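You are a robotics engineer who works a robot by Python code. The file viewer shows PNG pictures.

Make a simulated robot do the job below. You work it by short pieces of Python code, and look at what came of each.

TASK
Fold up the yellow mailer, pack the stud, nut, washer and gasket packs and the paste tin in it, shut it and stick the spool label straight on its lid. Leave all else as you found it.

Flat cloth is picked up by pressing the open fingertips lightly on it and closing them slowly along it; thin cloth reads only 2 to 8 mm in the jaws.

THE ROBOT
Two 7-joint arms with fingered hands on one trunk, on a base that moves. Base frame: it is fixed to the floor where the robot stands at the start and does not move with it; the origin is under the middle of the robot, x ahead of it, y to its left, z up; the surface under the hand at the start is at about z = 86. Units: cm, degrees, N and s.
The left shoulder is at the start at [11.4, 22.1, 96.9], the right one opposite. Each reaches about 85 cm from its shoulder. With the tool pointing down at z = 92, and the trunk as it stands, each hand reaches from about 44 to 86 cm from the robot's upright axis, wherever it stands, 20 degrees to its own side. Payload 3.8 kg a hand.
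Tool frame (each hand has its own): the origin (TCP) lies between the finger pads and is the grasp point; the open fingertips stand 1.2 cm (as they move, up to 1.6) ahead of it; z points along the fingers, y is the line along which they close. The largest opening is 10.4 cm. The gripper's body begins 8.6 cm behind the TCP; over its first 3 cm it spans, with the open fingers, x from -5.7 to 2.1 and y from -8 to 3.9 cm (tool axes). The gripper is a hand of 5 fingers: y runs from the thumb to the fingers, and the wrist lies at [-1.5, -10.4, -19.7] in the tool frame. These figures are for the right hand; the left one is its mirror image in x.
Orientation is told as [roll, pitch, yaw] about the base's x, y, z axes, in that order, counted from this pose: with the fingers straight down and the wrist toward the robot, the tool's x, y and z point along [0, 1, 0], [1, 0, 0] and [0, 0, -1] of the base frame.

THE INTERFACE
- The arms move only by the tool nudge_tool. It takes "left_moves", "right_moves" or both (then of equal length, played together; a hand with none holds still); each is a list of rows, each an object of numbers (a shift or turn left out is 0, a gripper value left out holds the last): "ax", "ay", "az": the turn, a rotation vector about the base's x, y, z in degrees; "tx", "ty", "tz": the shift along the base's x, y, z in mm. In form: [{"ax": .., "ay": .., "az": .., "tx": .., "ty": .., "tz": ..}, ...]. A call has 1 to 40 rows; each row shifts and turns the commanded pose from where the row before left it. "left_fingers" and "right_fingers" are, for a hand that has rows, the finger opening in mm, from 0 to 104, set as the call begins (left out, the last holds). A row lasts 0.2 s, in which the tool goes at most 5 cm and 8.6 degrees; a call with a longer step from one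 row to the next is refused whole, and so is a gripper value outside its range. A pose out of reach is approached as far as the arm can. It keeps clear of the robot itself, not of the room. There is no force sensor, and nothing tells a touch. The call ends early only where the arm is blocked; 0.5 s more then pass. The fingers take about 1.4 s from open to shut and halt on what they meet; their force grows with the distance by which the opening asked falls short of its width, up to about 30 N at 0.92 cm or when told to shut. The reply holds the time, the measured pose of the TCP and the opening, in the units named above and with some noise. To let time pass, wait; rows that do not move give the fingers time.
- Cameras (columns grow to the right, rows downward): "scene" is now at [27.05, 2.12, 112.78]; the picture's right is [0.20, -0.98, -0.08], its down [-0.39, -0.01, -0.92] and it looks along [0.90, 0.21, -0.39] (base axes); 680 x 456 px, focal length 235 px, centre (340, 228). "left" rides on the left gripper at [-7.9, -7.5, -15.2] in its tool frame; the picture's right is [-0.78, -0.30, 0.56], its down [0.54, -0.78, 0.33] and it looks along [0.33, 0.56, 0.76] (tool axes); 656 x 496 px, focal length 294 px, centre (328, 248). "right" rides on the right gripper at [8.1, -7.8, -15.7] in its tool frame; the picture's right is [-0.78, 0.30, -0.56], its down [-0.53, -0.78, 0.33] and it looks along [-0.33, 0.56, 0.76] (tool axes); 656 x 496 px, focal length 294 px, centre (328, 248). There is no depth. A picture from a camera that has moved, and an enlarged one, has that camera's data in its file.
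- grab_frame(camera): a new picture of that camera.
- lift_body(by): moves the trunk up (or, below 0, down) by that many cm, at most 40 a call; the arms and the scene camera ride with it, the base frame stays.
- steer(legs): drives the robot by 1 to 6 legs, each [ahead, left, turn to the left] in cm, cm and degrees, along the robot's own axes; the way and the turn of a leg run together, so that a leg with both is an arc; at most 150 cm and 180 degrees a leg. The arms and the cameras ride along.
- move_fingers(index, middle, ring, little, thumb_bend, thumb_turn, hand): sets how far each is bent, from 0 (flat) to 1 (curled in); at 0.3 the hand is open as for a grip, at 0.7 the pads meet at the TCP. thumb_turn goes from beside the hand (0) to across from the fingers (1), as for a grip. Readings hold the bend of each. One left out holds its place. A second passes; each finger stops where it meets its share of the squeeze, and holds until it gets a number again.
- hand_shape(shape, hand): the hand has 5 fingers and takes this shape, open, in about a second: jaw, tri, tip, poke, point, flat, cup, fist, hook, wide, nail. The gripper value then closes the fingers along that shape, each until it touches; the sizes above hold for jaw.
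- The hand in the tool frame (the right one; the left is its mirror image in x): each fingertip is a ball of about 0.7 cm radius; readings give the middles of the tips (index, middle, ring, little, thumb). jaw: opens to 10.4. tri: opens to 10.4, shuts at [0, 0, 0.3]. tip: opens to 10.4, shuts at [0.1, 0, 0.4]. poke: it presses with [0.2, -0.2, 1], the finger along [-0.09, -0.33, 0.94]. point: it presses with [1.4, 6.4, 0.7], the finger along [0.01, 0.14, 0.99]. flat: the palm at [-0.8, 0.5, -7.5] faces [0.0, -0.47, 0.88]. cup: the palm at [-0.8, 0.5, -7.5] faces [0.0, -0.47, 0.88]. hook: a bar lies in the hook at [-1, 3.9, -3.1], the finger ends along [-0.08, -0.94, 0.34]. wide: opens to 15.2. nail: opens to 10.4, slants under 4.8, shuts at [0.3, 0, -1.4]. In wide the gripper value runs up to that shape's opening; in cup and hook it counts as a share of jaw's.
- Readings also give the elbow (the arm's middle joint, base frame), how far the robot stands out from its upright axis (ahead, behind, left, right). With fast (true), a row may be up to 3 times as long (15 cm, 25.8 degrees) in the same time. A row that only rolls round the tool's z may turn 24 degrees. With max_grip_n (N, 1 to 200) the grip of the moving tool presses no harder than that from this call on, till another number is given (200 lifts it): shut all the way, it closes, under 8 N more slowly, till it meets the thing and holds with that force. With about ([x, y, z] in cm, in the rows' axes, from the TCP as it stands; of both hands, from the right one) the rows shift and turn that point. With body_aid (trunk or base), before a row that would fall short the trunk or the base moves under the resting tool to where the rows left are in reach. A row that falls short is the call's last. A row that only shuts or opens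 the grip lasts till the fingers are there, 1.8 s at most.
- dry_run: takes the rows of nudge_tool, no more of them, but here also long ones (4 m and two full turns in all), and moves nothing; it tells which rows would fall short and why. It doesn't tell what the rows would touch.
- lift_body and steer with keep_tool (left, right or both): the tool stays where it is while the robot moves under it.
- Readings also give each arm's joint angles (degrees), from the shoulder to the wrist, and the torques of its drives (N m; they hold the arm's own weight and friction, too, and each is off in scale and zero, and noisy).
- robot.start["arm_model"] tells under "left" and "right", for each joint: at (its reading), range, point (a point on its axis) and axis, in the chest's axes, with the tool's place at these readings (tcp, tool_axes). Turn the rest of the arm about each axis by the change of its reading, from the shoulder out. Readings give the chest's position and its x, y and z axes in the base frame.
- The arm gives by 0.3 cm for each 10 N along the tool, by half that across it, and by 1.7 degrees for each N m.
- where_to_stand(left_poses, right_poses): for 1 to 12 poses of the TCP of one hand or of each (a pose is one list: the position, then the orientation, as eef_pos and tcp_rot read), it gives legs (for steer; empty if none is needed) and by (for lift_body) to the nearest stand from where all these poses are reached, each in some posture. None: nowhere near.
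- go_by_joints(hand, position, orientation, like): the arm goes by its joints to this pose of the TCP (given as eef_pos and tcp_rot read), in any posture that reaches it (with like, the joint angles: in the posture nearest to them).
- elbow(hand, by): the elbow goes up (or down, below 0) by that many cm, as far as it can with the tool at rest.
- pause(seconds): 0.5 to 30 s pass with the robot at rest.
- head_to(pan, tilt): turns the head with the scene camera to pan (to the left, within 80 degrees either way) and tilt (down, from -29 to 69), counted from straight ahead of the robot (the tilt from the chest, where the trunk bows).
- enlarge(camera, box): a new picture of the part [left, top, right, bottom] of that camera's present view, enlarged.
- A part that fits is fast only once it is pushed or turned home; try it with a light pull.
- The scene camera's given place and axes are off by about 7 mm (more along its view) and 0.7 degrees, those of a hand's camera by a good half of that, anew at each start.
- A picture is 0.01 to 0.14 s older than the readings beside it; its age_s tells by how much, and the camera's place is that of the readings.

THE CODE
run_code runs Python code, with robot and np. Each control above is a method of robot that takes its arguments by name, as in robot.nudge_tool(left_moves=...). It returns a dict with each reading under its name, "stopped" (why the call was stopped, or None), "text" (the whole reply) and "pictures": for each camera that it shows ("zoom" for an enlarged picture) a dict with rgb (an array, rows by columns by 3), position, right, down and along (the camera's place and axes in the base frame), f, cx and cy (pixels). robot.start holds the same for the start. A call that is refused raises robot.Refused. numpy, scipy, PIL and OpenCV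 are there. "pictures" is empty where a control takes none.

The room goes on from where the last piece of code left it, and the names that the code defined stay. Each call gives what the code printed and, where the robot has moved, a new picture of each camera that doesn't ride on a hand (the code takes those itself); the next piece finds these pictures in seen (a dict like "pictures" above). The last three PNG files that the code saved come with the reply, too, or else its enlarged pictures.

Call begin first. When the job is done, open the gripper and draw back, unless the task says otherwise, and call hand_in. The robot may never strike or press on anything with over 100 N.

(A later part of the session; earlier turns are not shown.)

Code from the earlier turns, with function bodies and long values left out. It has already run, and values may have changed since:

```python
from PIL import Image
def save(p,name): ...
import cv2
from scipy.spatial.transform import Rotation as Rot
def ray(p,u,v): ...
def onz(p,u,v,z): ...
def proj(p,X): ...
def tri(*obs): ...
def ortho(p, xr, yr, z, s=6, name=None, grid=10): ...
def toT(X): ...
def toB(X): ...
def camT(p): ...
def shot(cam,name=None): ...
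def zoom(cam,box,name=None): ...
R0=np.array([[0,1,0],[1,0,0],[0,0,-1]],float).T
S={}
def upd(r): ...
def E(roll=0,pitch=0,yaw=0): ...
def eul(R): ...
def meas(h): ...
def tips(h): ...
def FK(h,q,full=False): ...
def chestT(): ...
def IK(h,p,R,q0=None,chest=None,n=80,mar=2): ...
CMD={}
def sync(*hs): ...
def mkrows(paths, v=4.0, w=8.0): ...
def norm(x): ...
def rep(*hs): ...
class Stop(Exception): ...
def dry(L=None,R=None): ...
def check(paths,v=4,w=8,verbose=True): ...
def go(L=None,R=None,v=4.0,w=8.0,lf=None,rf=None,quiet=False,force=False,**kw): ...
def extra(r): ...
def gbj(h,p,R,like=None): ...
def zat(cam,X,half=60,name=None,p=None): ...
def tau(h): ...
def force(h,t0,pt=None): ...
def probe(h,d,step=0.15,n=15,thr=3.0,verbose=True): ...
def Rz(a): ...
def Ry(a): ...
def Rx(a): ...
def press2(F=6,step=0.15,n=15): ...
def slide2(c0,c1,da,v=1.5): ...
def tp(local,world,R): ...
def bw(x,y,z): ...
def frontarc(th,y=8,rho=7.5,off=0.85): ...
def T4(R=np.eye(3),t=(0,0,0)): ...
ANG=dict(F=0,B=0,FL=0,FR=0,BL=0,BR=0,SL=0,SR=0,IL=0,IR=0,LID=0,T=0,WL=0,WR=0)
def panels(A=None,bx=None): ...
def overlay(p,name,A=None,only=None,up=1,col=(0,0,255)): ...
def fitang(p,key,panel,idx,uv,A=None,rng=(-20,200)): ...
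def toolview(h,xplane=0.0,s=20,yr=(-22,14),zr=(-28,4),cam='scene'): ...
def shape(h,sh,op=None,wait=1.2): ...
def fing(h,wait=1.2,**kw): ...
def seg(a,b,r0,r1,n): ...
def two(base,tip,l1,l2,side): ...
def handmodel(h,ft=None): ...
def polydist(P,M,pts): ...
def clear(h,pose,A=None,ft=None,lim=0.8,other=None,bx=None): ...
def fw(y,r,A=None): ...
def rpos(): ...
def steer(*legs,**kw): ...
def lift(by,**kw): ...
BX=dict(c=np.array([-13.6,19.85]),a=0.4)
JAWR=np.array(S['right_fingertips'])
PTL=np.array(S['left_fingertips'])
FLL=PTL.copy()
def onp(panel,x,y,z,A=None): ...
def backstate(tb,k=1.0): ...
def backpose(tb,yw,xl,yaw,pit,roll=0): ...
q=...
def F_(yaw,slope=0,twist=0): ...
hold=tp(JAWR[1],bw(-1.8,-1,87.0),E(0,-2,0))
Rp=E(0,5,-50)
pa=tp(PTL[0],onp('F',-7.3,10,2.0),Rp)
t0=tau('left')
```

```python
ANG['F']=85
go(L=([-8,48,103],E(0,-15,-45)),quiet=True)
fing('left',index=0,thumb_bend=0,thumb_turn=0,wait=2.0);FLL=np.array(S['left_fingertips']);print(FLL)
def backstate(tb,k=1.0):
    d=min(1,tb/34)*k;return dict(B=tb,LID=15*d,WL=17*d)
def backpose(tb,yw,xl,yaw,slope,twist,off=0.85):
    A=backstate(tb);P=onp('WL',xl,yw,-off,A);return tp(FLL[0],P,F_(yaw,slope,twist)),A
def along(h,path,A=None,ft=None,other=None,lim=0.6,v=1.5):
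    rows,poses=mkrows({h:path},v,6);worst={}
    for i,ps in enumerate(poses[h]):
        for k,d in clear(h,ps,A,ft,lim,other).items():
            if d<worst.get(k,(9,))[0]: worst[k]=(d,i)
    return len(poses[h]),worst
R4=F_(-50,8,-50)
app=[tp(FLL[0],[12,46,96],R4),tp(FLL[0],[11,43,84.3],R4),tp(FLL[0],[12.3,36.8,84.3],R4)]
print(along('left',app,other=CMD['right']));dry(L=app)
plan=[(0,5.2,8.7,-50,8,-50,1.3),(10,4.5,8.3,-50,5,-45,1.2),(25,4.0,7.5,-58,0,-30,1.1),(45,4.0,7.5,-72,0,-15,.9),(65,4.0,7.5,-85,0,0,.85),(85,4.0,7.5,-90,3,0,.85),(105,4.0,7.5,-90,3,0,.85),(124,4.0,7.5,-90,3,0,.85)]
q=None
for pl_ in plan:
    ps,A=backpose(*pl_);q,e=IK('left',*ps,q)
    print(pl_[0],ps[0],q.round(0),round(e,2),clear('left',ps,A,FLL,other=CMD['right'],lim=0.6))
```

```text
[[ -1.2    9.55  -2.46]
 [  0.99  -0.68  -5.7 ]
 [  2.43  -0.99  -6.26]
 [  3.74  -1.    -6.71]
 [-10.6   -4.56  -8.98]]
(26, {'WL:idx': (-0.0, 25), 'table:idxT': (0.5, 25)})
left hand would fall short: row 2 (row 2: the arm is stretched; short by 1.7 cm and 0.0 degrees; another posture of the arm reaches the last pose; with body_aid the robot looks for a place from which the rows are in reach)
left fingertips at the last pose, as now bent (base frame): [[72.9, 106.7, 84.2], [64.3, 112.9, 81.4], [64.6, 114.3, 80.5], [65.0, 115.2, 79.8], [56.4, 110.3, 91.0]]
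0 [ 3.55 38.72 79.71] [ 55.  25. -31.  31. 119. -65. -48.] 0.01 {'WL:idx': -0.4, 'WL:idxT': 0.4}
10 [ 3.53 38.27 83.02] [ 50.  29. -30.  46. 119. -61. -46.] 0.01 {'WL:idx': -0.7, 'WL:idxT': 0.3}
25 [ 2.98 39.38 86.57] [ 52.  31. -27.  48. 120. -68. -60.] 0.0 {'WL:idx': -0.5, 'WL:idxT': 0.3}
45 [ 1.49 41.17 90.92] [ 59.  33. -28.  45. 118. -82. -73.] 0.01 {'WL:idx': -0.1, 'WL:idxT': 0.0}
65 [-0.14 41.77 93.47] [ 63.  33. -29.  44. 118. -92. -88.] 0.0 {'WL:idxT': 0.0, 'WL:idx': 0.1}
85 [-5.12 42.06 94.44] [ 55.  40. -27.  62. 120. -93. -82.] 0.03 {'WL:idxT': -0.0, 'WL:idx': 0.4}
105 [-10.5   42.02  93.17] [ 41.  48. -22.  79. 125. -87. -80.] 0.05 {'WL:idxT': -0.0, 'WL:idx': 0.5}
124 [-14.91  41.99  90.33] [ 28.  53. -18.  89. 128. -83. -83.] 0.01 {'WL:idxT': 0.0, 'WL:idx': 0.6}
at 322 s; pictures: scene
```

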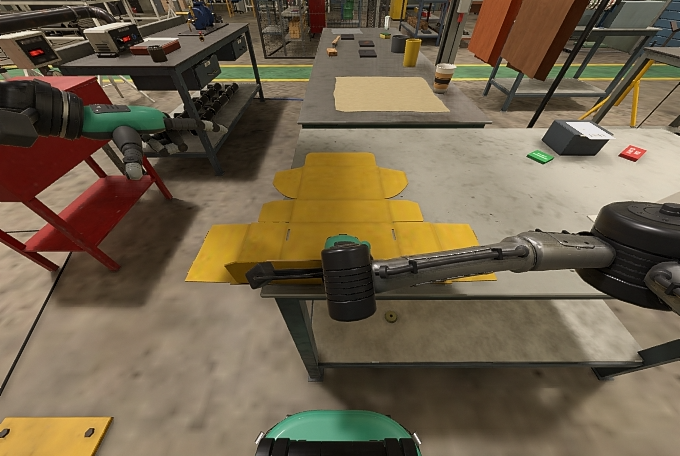

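```python
rep('right')
R4=F_(-45,8,-55)
app=[tp(FLL[0],[8,43,96],R4),tp(FLL[0],[8.5,41.5,84.3],R4),tp(FLL[0],[12.0,36.8,84.3],R4)]
print(along('left',app,other=CMD['right']))
go(L=app[:2],v=2.5)
shot('left','a.png')
go(L=app[2],v=1.5);print(tips('left')[0])
shot('left','b.png');
```

```text
right p [-21.14  20.02  87.05] eul [-0. -4. -0.] err [0.17 0.07 0.49] [-0.1 -1.7 -0.1] open 10.14 q [ 79.  30. -93. 130.  29. -98.  97.]
(22, {'WL:idx': (0.0, 21), 'table:idxT': (0.5, 21)})
left p [-0.4  42.15 79.58] eul [-57. -15. -13.] err [-0.14  0.1  -0.06] [-0.1 -0.4  0. ] open 16.81 q [ 39.  35. -26.  53. 123. -58. -39.]
left p [ 3.14 37.32 79.58] eul [-57. -15. -13.] err [-0.1  -0.03 -0.06] [ 0.1 -0.4 -0. ] open 16.81 q [ 46.  27. -29.  44. 119. -57. -39.]
[11.87 36.76 84.29]
at 327 s; pictures: scene, a.png, b.png
```

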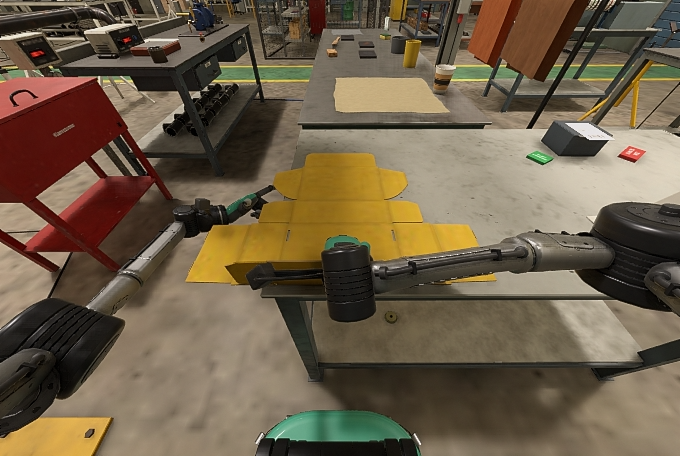

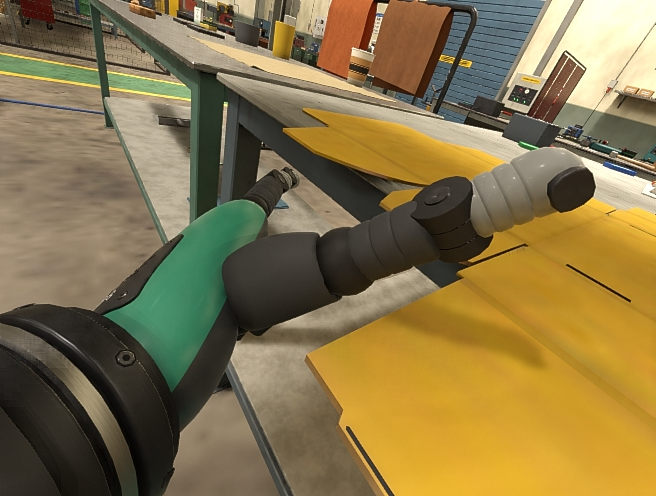

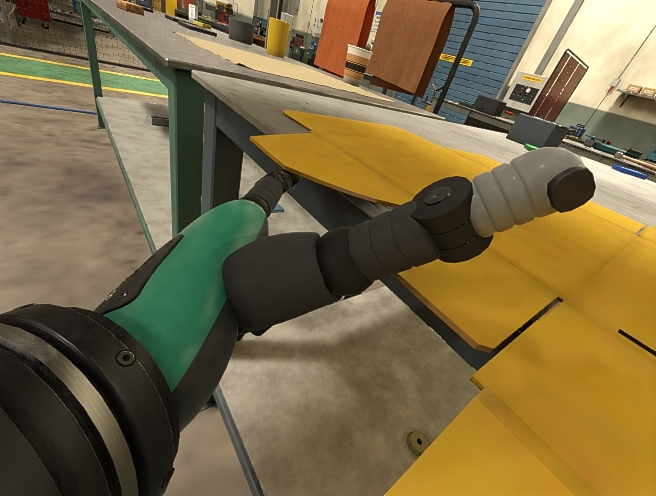

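```python
plan=[(5,4.9,8.5,-47,6,-52,1.3),(12,4.3,8.3,-50,4,-45,1.2),(25,3.8,7.5,-58,0,-30,1.1),(45,3.8,7.5,-72,0,-15,.9),(65,3.8,7.5,-85,0,0,.85),(85,3.8,7.5,-90,3,0,.85),(105,3.8,7.5,-90,3,0,.85),(124,3.8,7.5,-90,3,0,.85)]
t0=tau('left')
for pl_ in plan[:4]:
    ps,A=backpose(*pl_);go(L=ps,v=1.5,w=5,quiet=True);print(pl_[0],tips('left')[0],force('left',t0,tips('left')[0]).round(1),tips('right')[:2,2])
zs=zoom('scene',[170,80,510,308]);overlay(zs,'a.png',A);overlay(shot('right'),'b.png',A);overlay(shot('left'),'c.png',A)
```

```text
5 [11.65 36.76 86.71] [ 0.2  0.1 -1.1] [87.15 87.04]
12 [11.34 36.47 89.82] [-0.5  0.8 -2.1] [87.13 87.02]
25 [ 9.01 36.   93.64] [ 0.9  0.9 -1.9] [87.12 87.01]
45 [ 3.65 35.64 98.9 ] [ 1.5  1.6 -1.6] [87.14 87.03]
at 331 s; pictures: scene, a.png, b.png, c.png
```

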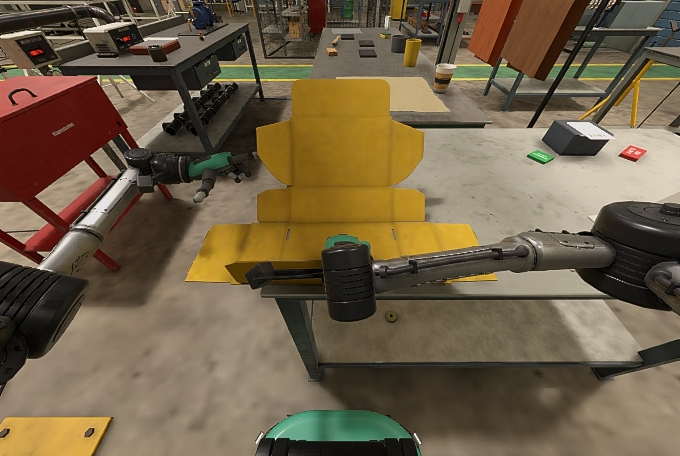

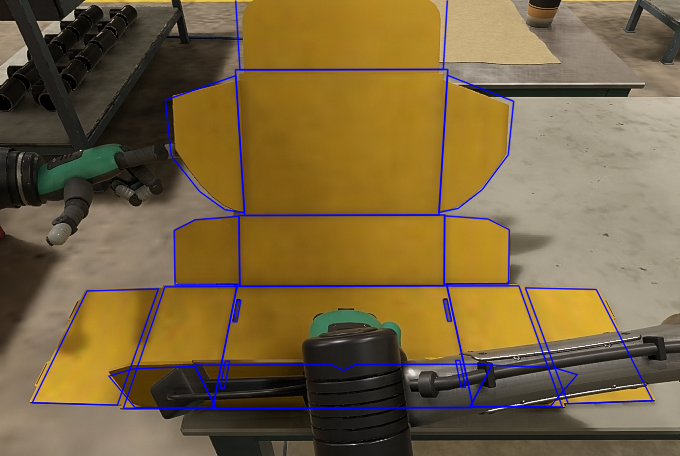

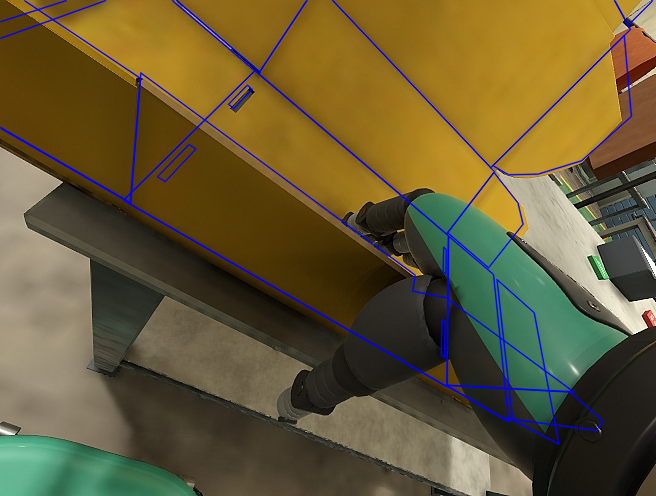

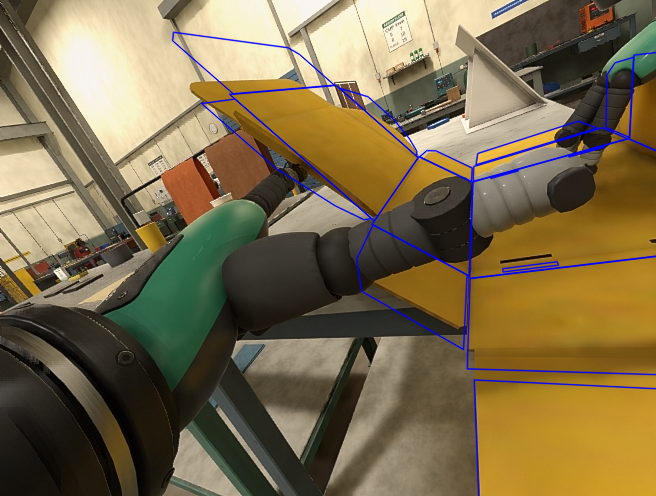

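```python
def backstate(tb,k=1.0): return dict(B=tb,LID=10,WL=25)
plan=[(65,3.6,7.5,-85,0,0,.85),(85,3.4,7.2,-90,3,0,.85),(105,3.2,7.0,-90,3,0,.85)]
for pl_ in plan:
    ps,A=backpose(*pl_);print(clear('left',ps,A,other=CMD['right']));go(L=ps,v=1.5,w=5,quiet=True);print(pl_[0],tips('left')[0],force('left',t0,tips('left')[0]).round(1),tips('right')[:2,2])
overlay(shot('scene'),'a.png',A);overlay(shot('right'),'b.png',A);overlay(shot('left'),'c.png',A)
```

```text
{'WL:idxT': -0.5, 'WL:idx': -0.2}
65 [ -1.35  35.56 101.2 ] [ 0.7  1.5 -1.2] [87.16 87.05]
{'WL:idxT': -0.7, 'WL:idx': -0.1}
85 [ -6.39  35.07 101.87] [ 0.  -1.6 -0.5] [87.12 87.01]
{'WL:idxT': -0.2, 'WL:idx': 0.4}
105 [-10.56  34.86  99.68] [ 0.1 -4.8  0.5] [87.15 87.04]
at 336 s; pictures: scene, a.png, b.png, c.png
```

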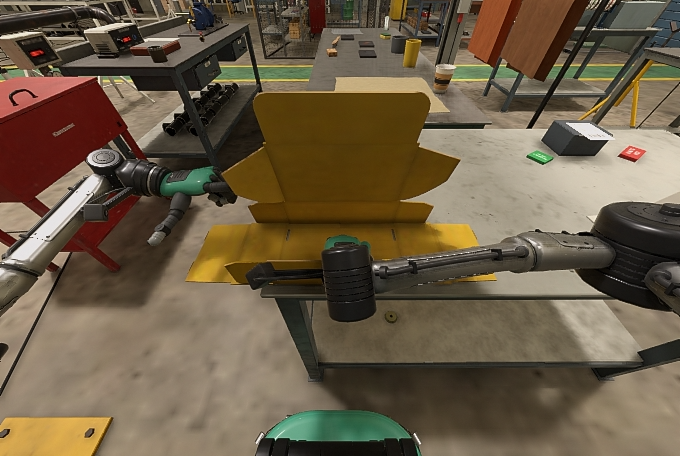

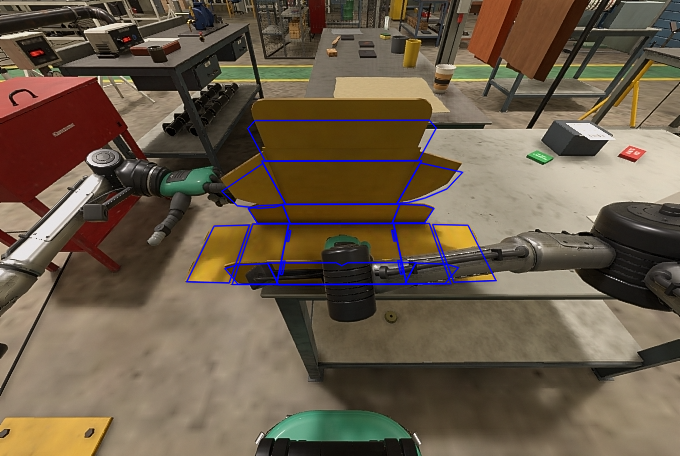

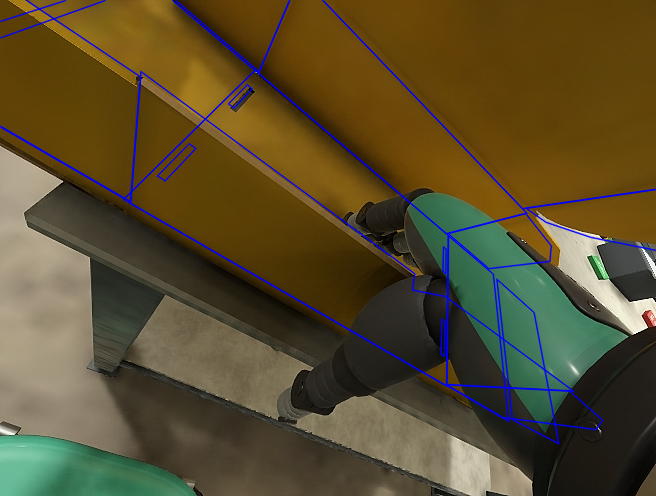

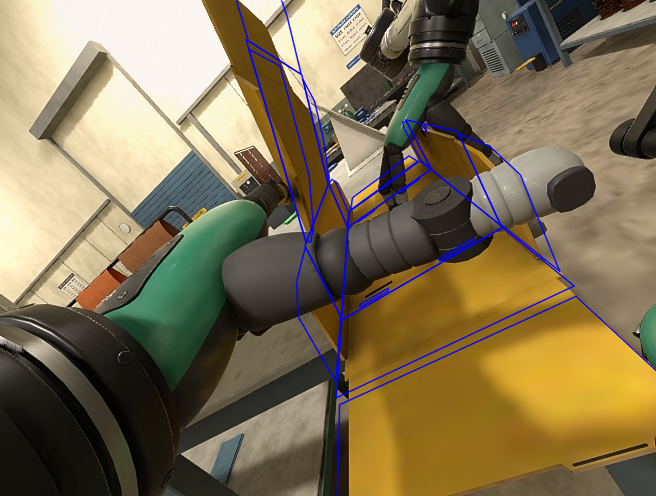

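```python
def backstate(tb,k=1.0): return dict(B=tb,LID=7,WL=23)
for pl_ in [(115,3.2,7.0,-90,3,0,.85),(126,3.2,7.0,-90,3,0,.85)]:
    ps,A=backpose(*pl_);go(L=ps,v=1.5,w=5,quiet=True);print(pl_[0],tips('left')[0],force('left',t0,tips('left')[0]).round(1),tips('right')[:2,2])
A=dict(B=124,LID=5,WL=20)
overlay(shot('scene'),'a.png',A);overlay(shot('right'),'b.png',A);overlay(shot('left'),'c.png',A)
```

```text
115 [-13.1   34.76  99.62] [ 0.  -6.1  0.7] [87.13 87.02]
126 [-16.81  34.82  98.21] [ 1.2 -7.1  0.8] [87.13 87.02]
at 337 s; pictures: scene, a.png, b.png, c.png
```

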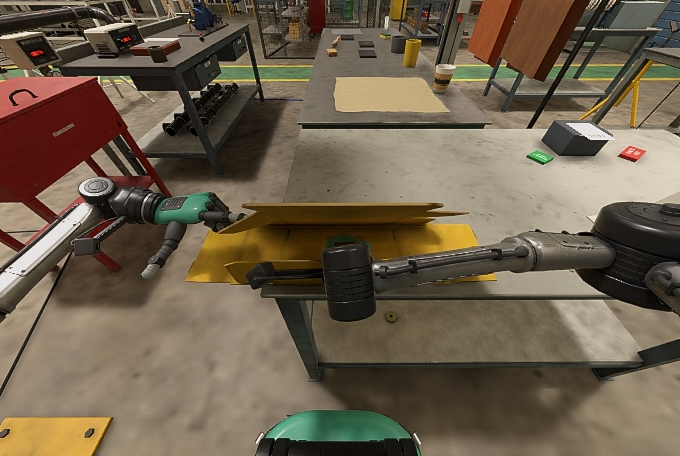

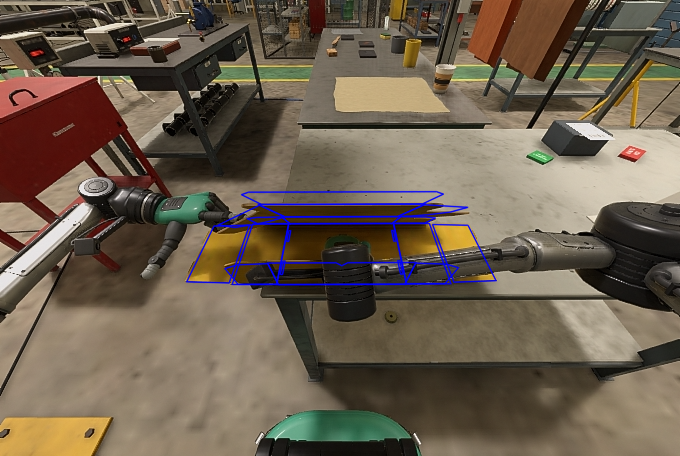

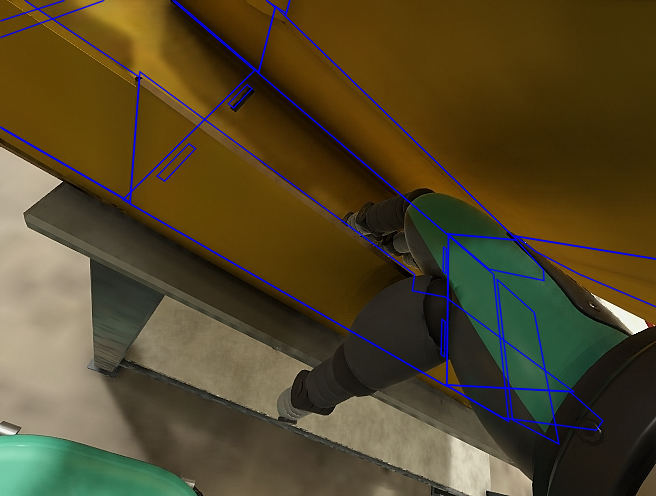

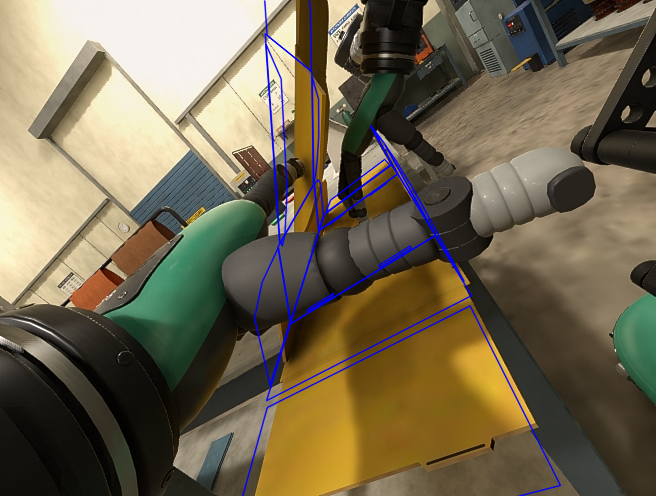

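```python
path=[backpose(tb,3.4,7.0,-90,3,0,.85)[0] for tb in(112,98,85,72)]
go(L=path,v=1.2,w=5,quiet=True)
go(L=(CMD['left'][0]+[-2,9,0],None),v=2,quiet=True)
A=dict(B=90)
overlay(shot('scene'),'a.png',A);overlay(shot('right'),'b.png',A);overlay(shot('left'),'c.png',A)
```

```text
at 342 s; pictures: scene, a.png, b.png, c.png
```

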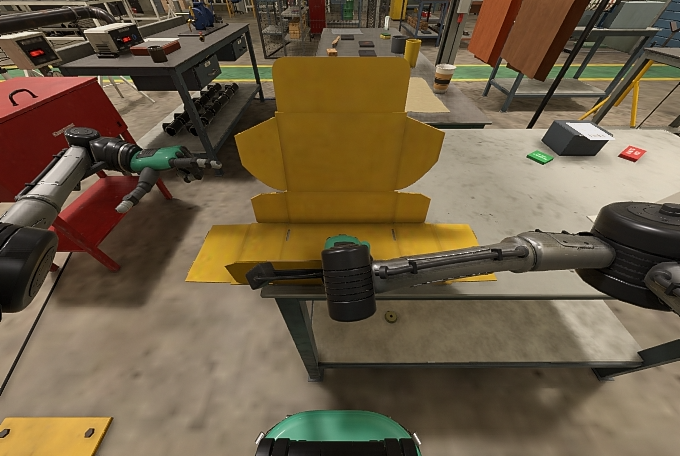

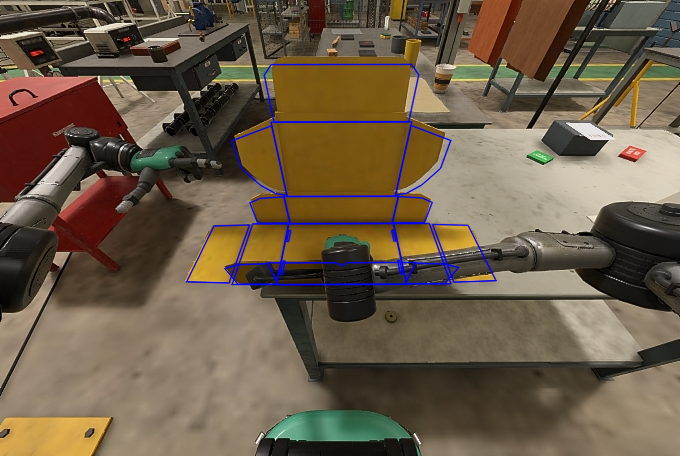

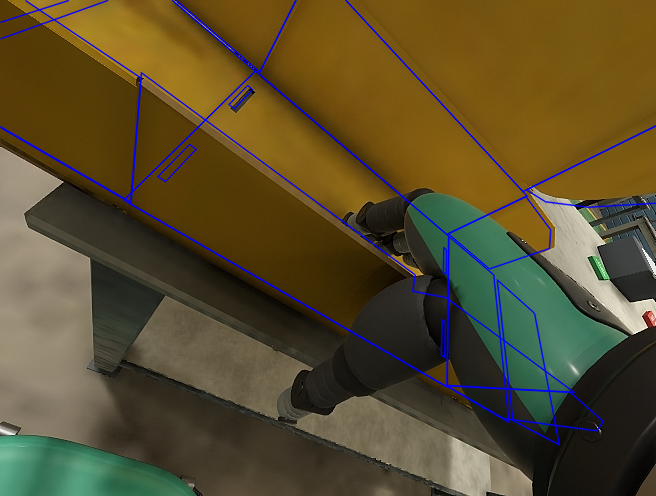

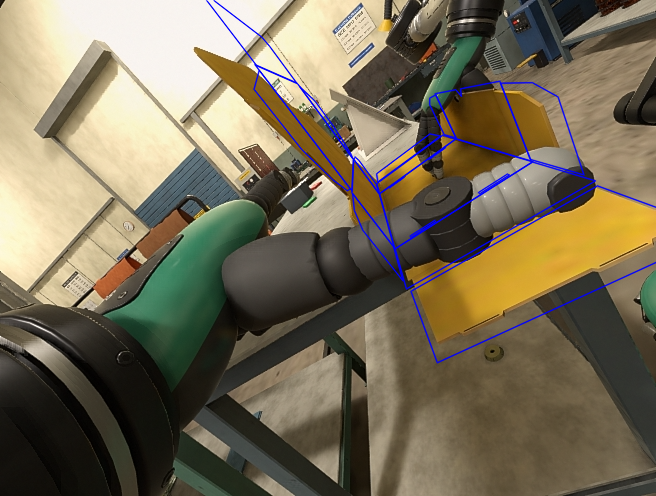

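```python
ANG.update(B=84,LID=-3)
pl=shot('left');pr=shot('right')
print(proj(pl,tips('left')),proj(pr,tips('right')))
def marks(p,pts,name,up=1):
    im=np.ascontiguousarray(p['rgb']).copy()
    for u in proj(p,np.array(pts)): cv2.drawMarker(im,(int(round(u[0])),int(round(u[1]))),(255,0,255),0,8,1)
    Image.fromarray(im).save(name)
marks(pl,tips('left'),'a.png');marks(pr,tips('right'),'b.png')
go(L=([-10,44,108],E(0,0,-70)),quiet=True)
overlay(shot('left'),'c.png')
```

```text
[[282.91 175.65]
 [249.78 306.  ]
 [220.95 323.84]
 [195.17 335.05]
 [568.74 168.29]] [[343.02 229.09]
 [359.32 240.5 ]
 [378.15 249.48]
 [410.99 255.16]
 [295.66 394.07]]
at 344 s; pictures: scene, a.png, b.png, c.png
```

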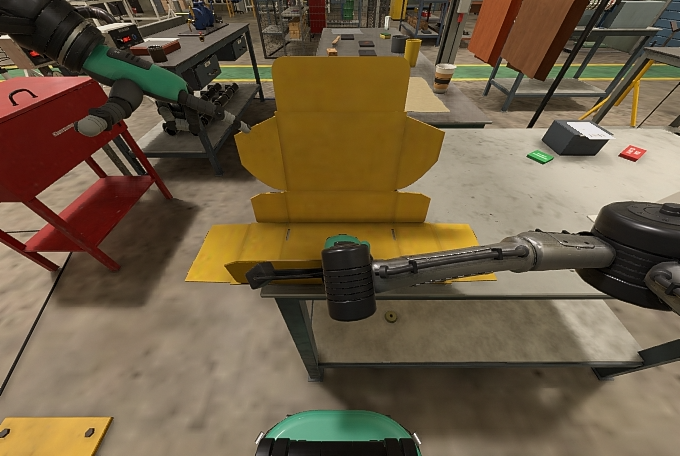

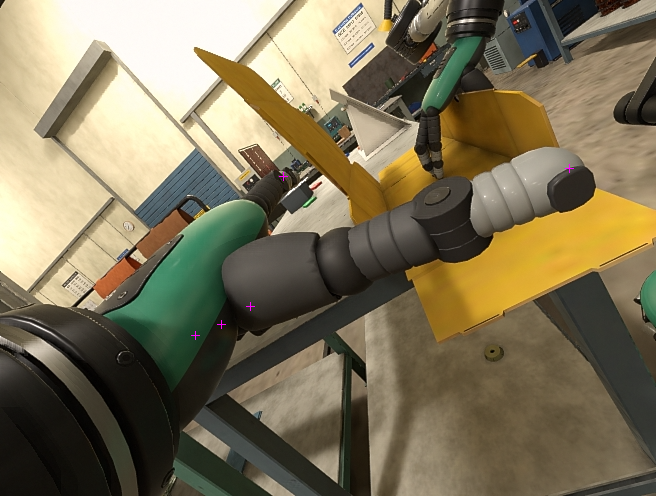

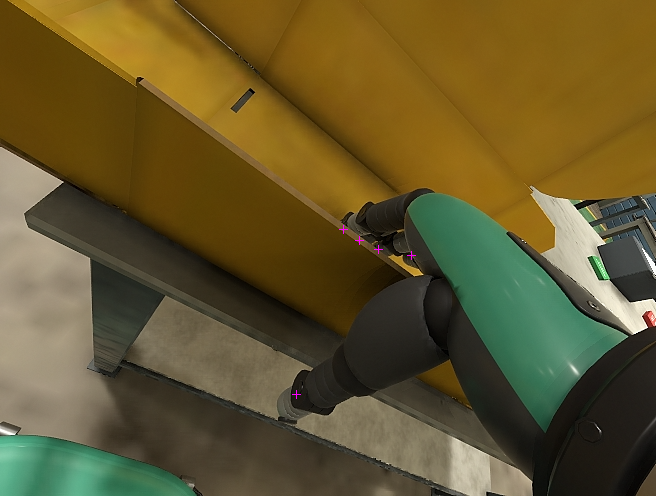

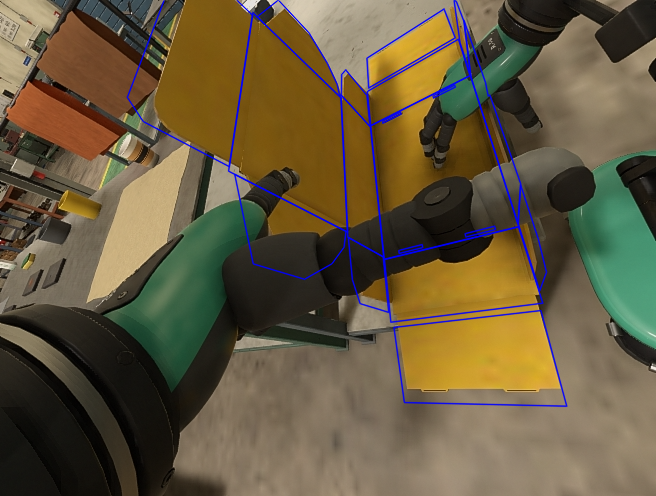

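```python
go(L=([-18,50,110],E(0,0,-50)),quiet=True)
go(R=[(CMD['right'][0]+[0,0,3],None),(CMD['right'][0]+[0,0,13],E())],quiet=True,v=2)
go(R=([-18,-2,108],E(0,0,10)),quiet=True)
shape('left','fist',wait=0.3);shape('right','fist')
PICS=[]
def grab_all(cams=('left','right')):
    upd(robot.pause(seconds=0.5))
    for c in cams: PICS.append((c,shot(c)))
grab_all(('left','right','scene'))
LP=[([-22,48,104],E(0,-20,-50)),([-20,55,98],E(0,-30,-80)),([-22,40,102],E(0,-10,-20)),([-24,34,112],E(0,-15,-60)),([-20,36,112],E(15,0,-20)),([-18,42,100],E(-15,10,-60)),([-16,50,116],E(0,0,-70))]
RP=[([-16,-8,104],E(0,-20,30)),([-12,-10,98],E(0,-30,70)),([-14,-8,100],E(0,-10,-20)),([-8,-12,112],E(0,0,0)),([-16,-4,112],E(-15,0,20)),([-18,-4,100],E(15,10,60)),([-14,-8,116],E(0,0,70))]
hs=[(0,40),(-25,35),(-40,25),(20,45),(0,20),(-15,50),(0,36)]
for l,r_,hd in zip(LP,RP,hs):
    bad={**along('left',[l],lim=2)[1],**along('right',[r_],lim=2)[1]}
    if bad: print('skip',bad);continue
    try: go(L=l,R=r_,quiet=True)
    except Stop: continue
    robot.head_to(pan=hd[0],tilt=hd[1]);grab_all(('left','right','scene'))
print(len(PICS))
```

```text
Traceback (most recent call last):
  File "code55", line 5, in <module>
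    shape('left','fist',wait=0.3);shape('right','fist')
    ~~~~~^^^^^^^^^^^^^^^^^^^^^^^^
  File "code41", line 24, in shape
    upd(robot.hand_shape(hand=h,shape=sh));upd(robot.pause(seconds=wait))
                                               ~~~~~~~~~~~^^^^^^^^^^^^^^
Refused: 0.3 is not a number from 0.5 to 30
at 351 s; pictures: scene
```

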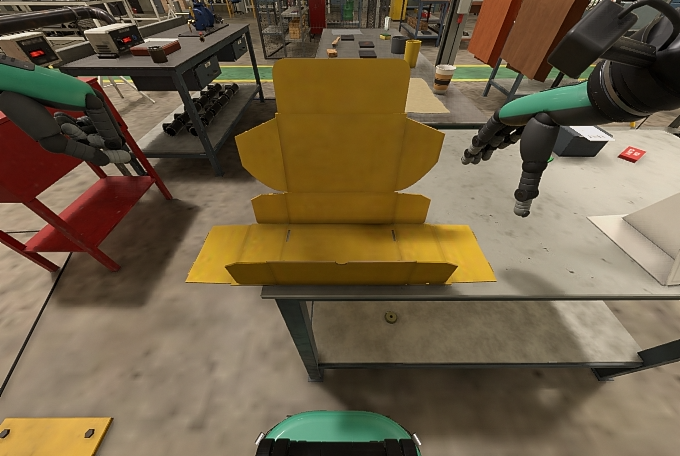

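```python
shape('right','fist')
PICS=[]
def grab_all(cams=('left','right')):
    upd(robot.pause(seconds=0.5))
    for c in cams: PICS.append((c,shot(c)))
grab_all(('left','right','scene'))
LP=[([-22,48,104],E(0,-20,-50)),([-20,55,98],E(0,-30,-80)),([-22,40,102],E(0,-10,-20)),([-24,34,112],E(0,-15,-60)),([-20,36,112],E(15,0,-20)),([-18,42,100],E(-15,10,-60)),([-16,50,116],E(0,0,-70))]
RP=[([-16,-8,104],E(0,-20,30)),([-12,-10,98],E(0,-30,70)),([-14,-8,100],E(0,-10,-20)),([-8,-12,112],E(0,0,0)),([-16,-4,112],E(-15,0,20)),([-18,-4,100],E(15,10,60)),([-14,-8,116],E(0,0,70))]
hs=[(0,40),(-25,35),(-40,25),(20,45),(0,20),(-15,50),(0,36)]
for l,r_,hd in zip(LP,RP,hs):
    for h,ps in(('left',l),('right',r_)):
        bad=along(h,[ps],lim=2)[1]
        if bad: print('skip',h,bad);continue
        try: go(**{h[0].upper():ps},quiet=True)
        except Stop: continue
    robot.head_to(pan=hd[0],tilt=hd[1]);grab_all(('left','right','scene'))
print(len(PICS))
im=np.vstack([np.hstack([cv2.resize(p['rgb'],(246,186)) for c,p in PICS if c==k][i:i+4]) for k in('left','right') for i in(0,4)]);Image.fromarray(im).save('a.png')
```

```text
DRY: left hand would fall short: row 7, 8 (row 7: joint 4 at its end (1 is at the shoulder); short by 1.9 cm and 8.0 degrees; the last pose is in reach with the trunk moved by -15.0 cm; with body_aid the robot looks for a place from which the rows are in reach)
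left fingertips at the last pose, as now bent (base frame): [[36.8, 106.4, 107.5], [37.0, 107.9, 107.3], [36.9, 109.5, 107.9], [37.2, 110.6, 108.3], [39.2, 104.2, 104.0]]
24
at 388 s; pictures: scene, a.png
```

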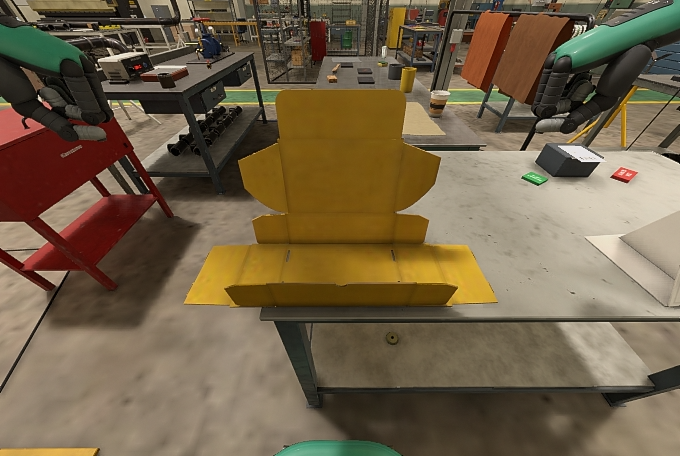

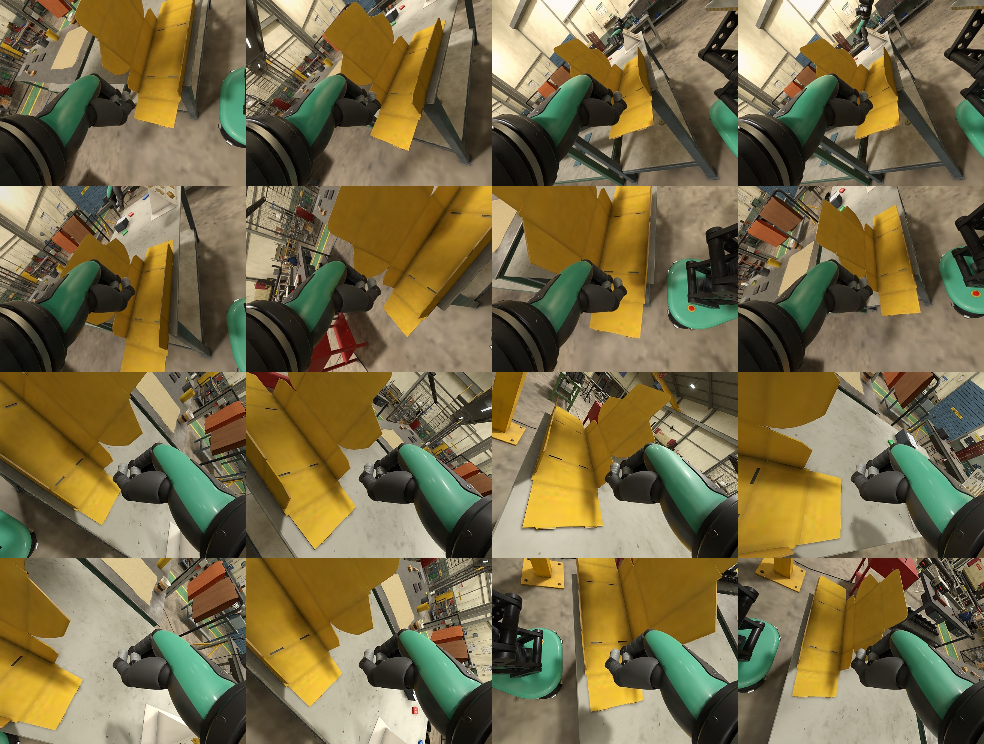

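```python
from scipy.optimize import least_squares
def ymask(rgb):
    hsv=cv2.cvtColor(rgb,cv2.COLOR_RGB2HSV)
    return ((hsv[...,0]>=14)&(hsv[...,0]<=30)&(hsv[...,1]>150)&(hsv[...,2]>35)).astype(np.uint8)
P_=panels()
FE={}
for k in'LR':
    FE['I%s1'%k]=P_['I'+k][1][1];FE['I%s2'%k]=P_['I'+k][1][2]
    FE['W%s'%k]=P_['W'+k][1][4]
    for sx in(1,-1):FE['slot%s%d'%(k,sx)]=P_['slot%s%d'%(k,sx)][1].mean(0)
OBS=[]
vis=[]
for i,(c,p) in enumerate(PICS):
    m=ymask(p['rgb']);m=cv2.morphologyEx(m,cv2.MORPH_OPEN,np.ones((2,2),np.uint8)) if 0 else m
    cs,hier=cv2.findContours(m,cv2.RETR_CCOMP,cv2.CHAIN_APPROX_NONE)
    corners=[];holes=[]
    for cc,hh in zip(cs,hier[0]):
        if hh[3]<0 and cv2.contourArea(cc)>1500:
            ap=cv2.approxPolyDP(cc,3.5,True)[:,0].astype(float)
            for j in range(len(ap)):
                a=ap[j-1]-ap[j];b=ap[(j+1)%len(ap)]-ap[j]
                ang=np.degrees(np.arccos(a@b/np.linalg.norm(a)/np.linalg.norm(b)))
                if ang<135 and a[0]*b[1]-a[1]*b[0]>0: corners.append(ap[j]-(a/np.linalg.norm(a)+b/np.linalg.norm(b))*0.6)
    g=cv2.cvtColor(p['rgb'],cv2.COLOR_RGB2GRAY)
    bh=cv2.morphologyEx(p['rgb'][...,0],cv2.MORPH_BLACKHAT,np.ones((15,15),np.uint8))
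    n,lab,st,cen=cv2.connectedComponentsWithStats((bh>25).astype(np.uint8))
    im=p['rgb'].copy()
    for k,X in FE.items():
        if (X-p['position'])@p['along']<3: continue
        u=proj(p,X);d=np.linalg.norm(X-p['position']);tol=p['f']*2.0/d
        if not(5<u[0]<m.shape[1]-5 and 5<u[1]<m.shape[0]-5): continue
        if k.startswith('slot'):
            e=proj(p,P_[k][1]);Lpx=np.linalg.norm(e[0]-e[1])
            cand=[cen[j] for j in range(1,n) if abs(np.hypot(st[j,2],st[j,3])-Lpx)<0.2*Lpx+3]
        else: cand=corners
        if not len(cand): continue
        dd=np.linalg.norm(np.array(cand)-u,axis=1);j=dd.argmin()
        if dd[j]<tol:
            OBS.append((i,k,np.array(cand[j])));cv2.circle(im,tuple(np.int32(cand[j]).tolist()),5,(255,0,255),2);cv2.drawMarker(im,tuple(np.int32(u).tolist()),(0,0,255),0,10,2)
    vis.append((c,im))
print(len(OBS),{c:sum(PICS[o[0]][0]==c for o in OBS) for c in('left','right','scene')})
for k,nm in(('left','a.png'),('right','b.png')):
    Image.fromarray(np.vstack([np.hstack([cv2.resize(im,(328,248),interpolation=cv2.INTER_AREA) for c,im in vis if c==k][i:i+4]) for i in(0,4)])).save(nm)
sift=cv2.SIFT_create(1500);KP=[]
for c,p in PICS:
    g=cv2.cvtColor(p['rgb'],cv2.COLOR_RGB2GRAY);kp,de=sift.detectAndCompute(g,None);KP.append((np.array([k.pt for k in kp]),de))
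def rays(p,uv):
    d=p['along']+np.outer((uv[:,0]-p['cx'])/p['f'],p['right'])+np.outer((uv[:,1]-p['cy'])/p['f'],p['down']);return d/np.linalg.norm(d,axis=1)[:,None]
bf=cv2.BFMatcher();MT=[]
for i in range(len(PICS)):
    for j in range(i+1,len(PICS)):
        mm=[a for a,b in bf.knnMatch(KP[i][1],KP[j][1],k=2) if a.distance<0.65*b.distance]
        if len(mm)<6: continue
        u1=KP[i][0][[a.queryIdx for a in mm]];u2=KP[j][0][[a.trainIdx for a in mm]]
        p1,p2=PICS[i][1],PICS[j][1];b=p2['position']-p1['position']
        if np.linalg.norm(b)<5: continue
        d1,d2=rays(p1,u1),rays(p2,u2);n=np.cross(b,d1);n/=np.linalg.norm(n,axis=1)[:,None]
        ok=(abs((n*d2).sum(1))<0.035)&(np.linalg.norm(u1-u2,axis=1)>4)&((d1*d2).sum(1)>0.8)
        if ok.sum()>=5: MT.append((i,j,u1[ok][:40],u2[ok][:40]))
print(len(MT),sum(len(m[2]) for m in MT))
```

```text
146 {'left': 41, 'right': 44, 'scene': 61}
81 1179
at 388 s; pictures: a.png, b.png
```

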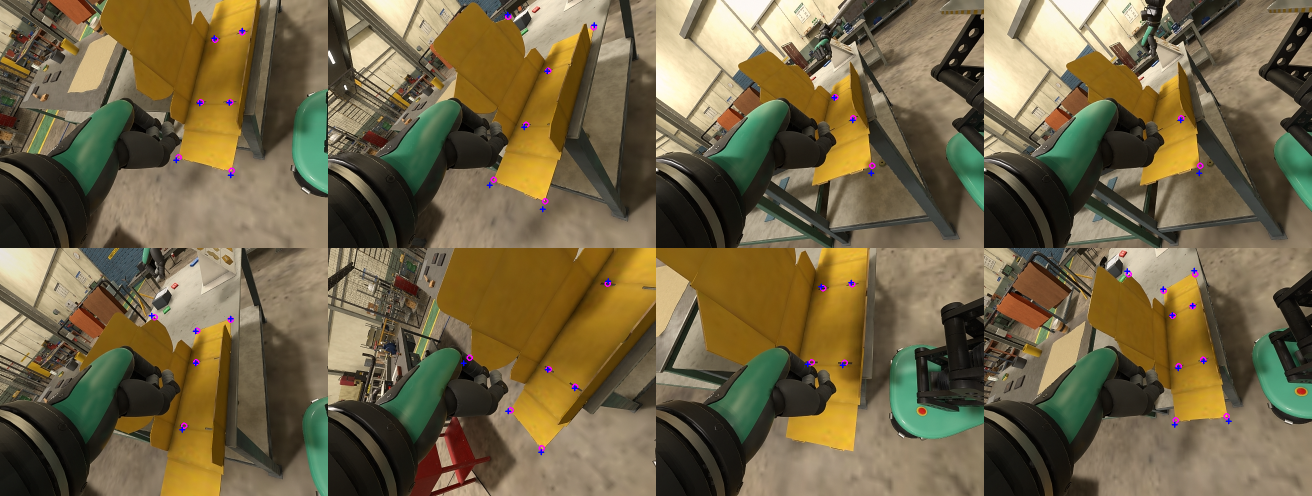

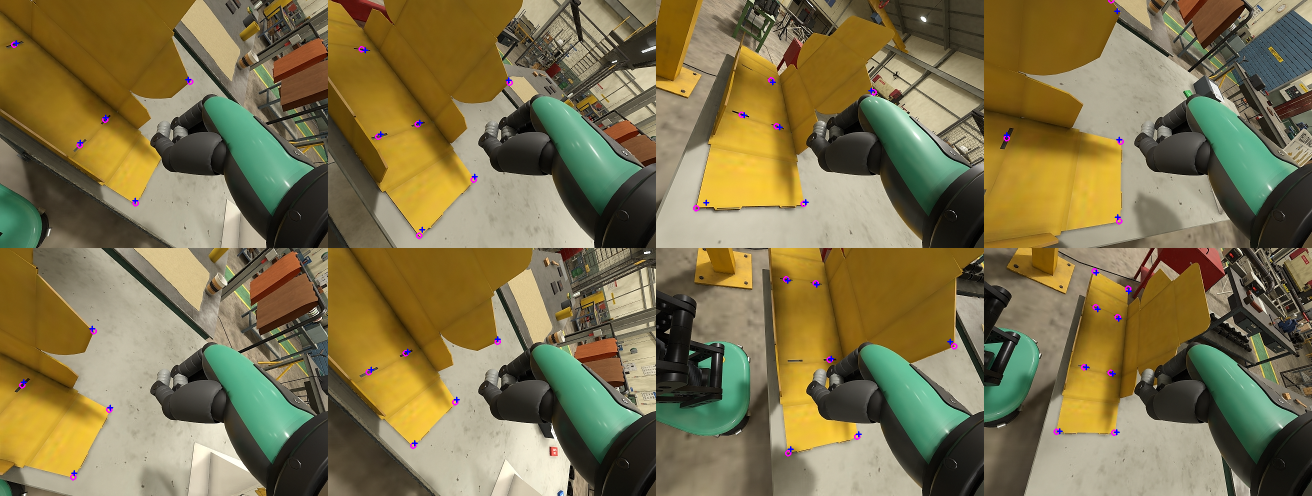

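```python
CAMS=['left','right','scene'];FK_=list(FE)
def corr(p,x):
    Rc=np.c_[p['right'],p['down'],p['along']];q=dict(p)
    q['position']=p['position']+Rc@x[:3];R2=Rc@Rot.from_rotvec(np.radians(x[3:6])).as_matrix()
    q['right'],q['down'],q['along']=R2.T
    return q
def res(x):
    ps=[corr(p,x[6*CAMS.index(c):][:6]) for c,p in PICS];X=x[18:].reshape(-1,3);r=[]
    for i,k,u in OBS: r+=list(proj(ps[i],X[FK_.index(k)])-u)
    for i,j,u1,u2 in MT:
        b=ps[j]['position']-ps[i]['position'];d1,d2=rays(ps[i],u1),rays(ps[j],u2);n=np.cross(b,d1);n/=np.linalg.norm(n,axis=1)[:,None]
        r+=list((n*d2).sum(1)*280*0.6)
    r+=list(x[:18]/np.tile([.6,.6,.6,.6,.6,.6],3))
    return np.array(r)
x0=np.r_[np.zeros(18),np.array([FE[k] for k in FK_]).ravel()]
sol=least_squares(res,x0,loss='cauchy',f_scale=1.0)
print(np.median(abs(res(x0)[:2*len(OBS)])),np.median(abs(res(sol.x)[:2*len(OBS)])),np.median(abs(res(x0)[2*len(OBS):])),np.median(abs(res(sol.x)[2*len(OBS):])))
print(sol.x[:18].reshape(3,6))
for k,X in zip(FK_,sol.x[18:].reshape(-1,3)): print(k,X,FE[k])
CAL={c:sol.x[6*i:6*i+6] for i,c in enumerate(CAMS)}
```

```text
1.9502026647650155 0.3850861072767202 0.5613392590766084 0.17732802689159172
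[[-0.28 -0.16 -1.58  0.05  0.05 -0.03]
 [ 0.12 -0.11  0.64 -0.46 -0.26 -0.1 ]
 [ 0.63  0.59  0.31  0.17  0.1  -0.01]]
IL1 [-21.92  49.68  86.17] [-21.42  50.7   86.15]
IL2 [-6.91 49.81 86.4 ] [-6.22 50.8  86.15]
WL [ -3.63  39.06 106.94] [ -2.54  39.43 107.35]
slotL1 [-9.93 31.38 86.41] [-9.34 32.16 86.15]
slotL-1 [-18.51  31.35  86.42] [-18.04  32.09  86.15]
IR1 [-21.45 -11.51  86.18] [-20.98 -11.1   86.15]
IR2 [ -6.5  -11.25  86.4 ] [ -5.78 -11.    86.15]
WR [ -2.34  -0.25 107.03] [ -2.26   0.43 107.35]
slotR1 [-9.78  7.05 86.4 ] [-9.16  7.61 86.15]
slotR-1 [-18.25   6.93  86.34] [-17.86   7.54  86.15]
at 388 s; pictures: none, as the robot has not moved
```

```python
CAL['left']=CAL['left']*np.array([1,1,0.9,1,1,1])
def shot(cam,name=None):
    r=robot.grab_frame(camera=cam); p=r['pictures'][cam]
    if name: save(p,name)
    return corr(camT(p),CAL[cam])
def zoom(cam,box,name=None):
    r=robot.enlarge(camera=cam,box=[int(b) for b in box]); p=r['pictures']['zoom']
    if name: save(p,name)
    return corr(camT(p),CAL[cam])
a=shot('scene');b=zoom('scene',[170,85,510,313]);print(a['along'],b['along'],b['cx'],b['cy'],b['f'])
Z0=86.2
D=dict(hx=8.25,hy=12.75,ey=12.4,H=8.55,EL=7.8,LD=15.9,ly=11.7,TL=8.0,ty=11.2,WW=7.65,SH=8.7,ST=0.7,IH=8.45,sy=12.19)
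def panels(A=None,bx=None):
    A={**ANG,**(A or {})};bx=bx or BX;d=D;hx,hy,ey,H,EL=d['hx'],d['hy'],d['ey'],d['H'],d['EL']
    M0=T4(Rz(bx['a']),[*bx['c'],Z0])@bx.get('M',np.eye(4));P={}
    def add(n,M,pts): P[n]=(M,(np.c_[np.array(pts,float),np.zeros(len(pts)),np.ones(len(pts))]@M.T)[:,:3])
    add('base',M0,[(-hx,-hy),(hx,-hy),(hx,hy),(-hx,hy)])
    MF=M0@T4(Ry(A['F']),[-hx,0,0]);add('F',MF,[(0,-ey),(-H,-ey),(-H,-1),(-H+1,0),(-H,1),(-H,ey),(0,ey)])
    MB=M0@T4(Ry(-A['B']),[hx,0,0]);add('B',MB,[(0,-ey),(H,-ey),(H,ey),(0,ey)])
    ly,LD,ty,TLn=d['ly'],d['LD'],d['ty'],d['TL']
    ML=MB@T4(Ry(-A['LID']),[H,0,0]);add('LID',ML,[(0,-ly),(LD,-ly),(LD,ly),(0,ly)])
    MT=ML@T4(Ry(-A['T']),[LD,0,0]);add('T',MT,[(0,-ty),(TLn-1.3,-ty),(TLn,-ty+1.3),(TLn,ty-1.3),(TLn-1.3,ty),(0,ty)])
    for s,k in((1,'L'),(-1,'R')):
        add('F'+k,MF@T4(Rx(s*A['F'+k]),[0,s*ey,0]),[(-.2,0),(-.2,s*EL),(-6.7,s*EL),(-8.0,s*5.2),(-8.35,0)])
        add('B'+k,MB@T4(Rx(s*A['B'+k]),[0,s*ey,0]),[(.2,0),(.2,s*EL),(6.7,s*EL),(8.0,s*5.2),(8.35,0)])
        add('W'+k,ML@T4(Rx(s*A['W'+k]),[0,s*ly,0]),[(.3,0),(.8,s*2.3),(3,s*5),(6.9,s*d['WW']),(12.7,s*d['WW']),(15.3,0)])
        MS=M0@T4(Rx(s*A['S'+k]),[0,s*hy,0]);add('S'+k,MS,[(-8.2,0),(-8.2,s*d['SH']),(8.2,s*d['SH']),(8.2,0)])
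        a1=A.get('J'+k,A['I'+k]/2)
        MJ=MS@T4(Rx(s*a1),[0,s*d['SH'],0]);MI=MJ@T4(Rx(s*(A['I'+k]-a1)),[0,s*d['ST'],0]);add('I'+k,MI,[(-7.8,0),(-7.5,s*d['IH']),(7.5,s*d['IH']),(7.8,0)])
        for sx in(1,-1): add('slot%s%d'%(k,sx),M0,[(sx*2.65,s*(d['sy']-.22)),(sx*5.9,s*(d['sy']-.22)),(sx*5.9,s*(d['sy']+.22)),(sx*2.65,s*(d['sy']+.22))])
    return P
BX=dict(c=np.array([-14.12,19.18]),a=0.48)
ANG.update(F=86,B=84,LID=-3,WL=2)
overlay(b,'a.png');overlay(shot('left'),'b.png',up=1.5);overlay(shot('right'),'c.png',up=1.5)
```

```text
[ 0.73 -0.   -0.69] [ 0.73 -0.   -0.69] 340.0 286.0 470.3
at 388 s; pictures: a.png, b.png, c.png
```

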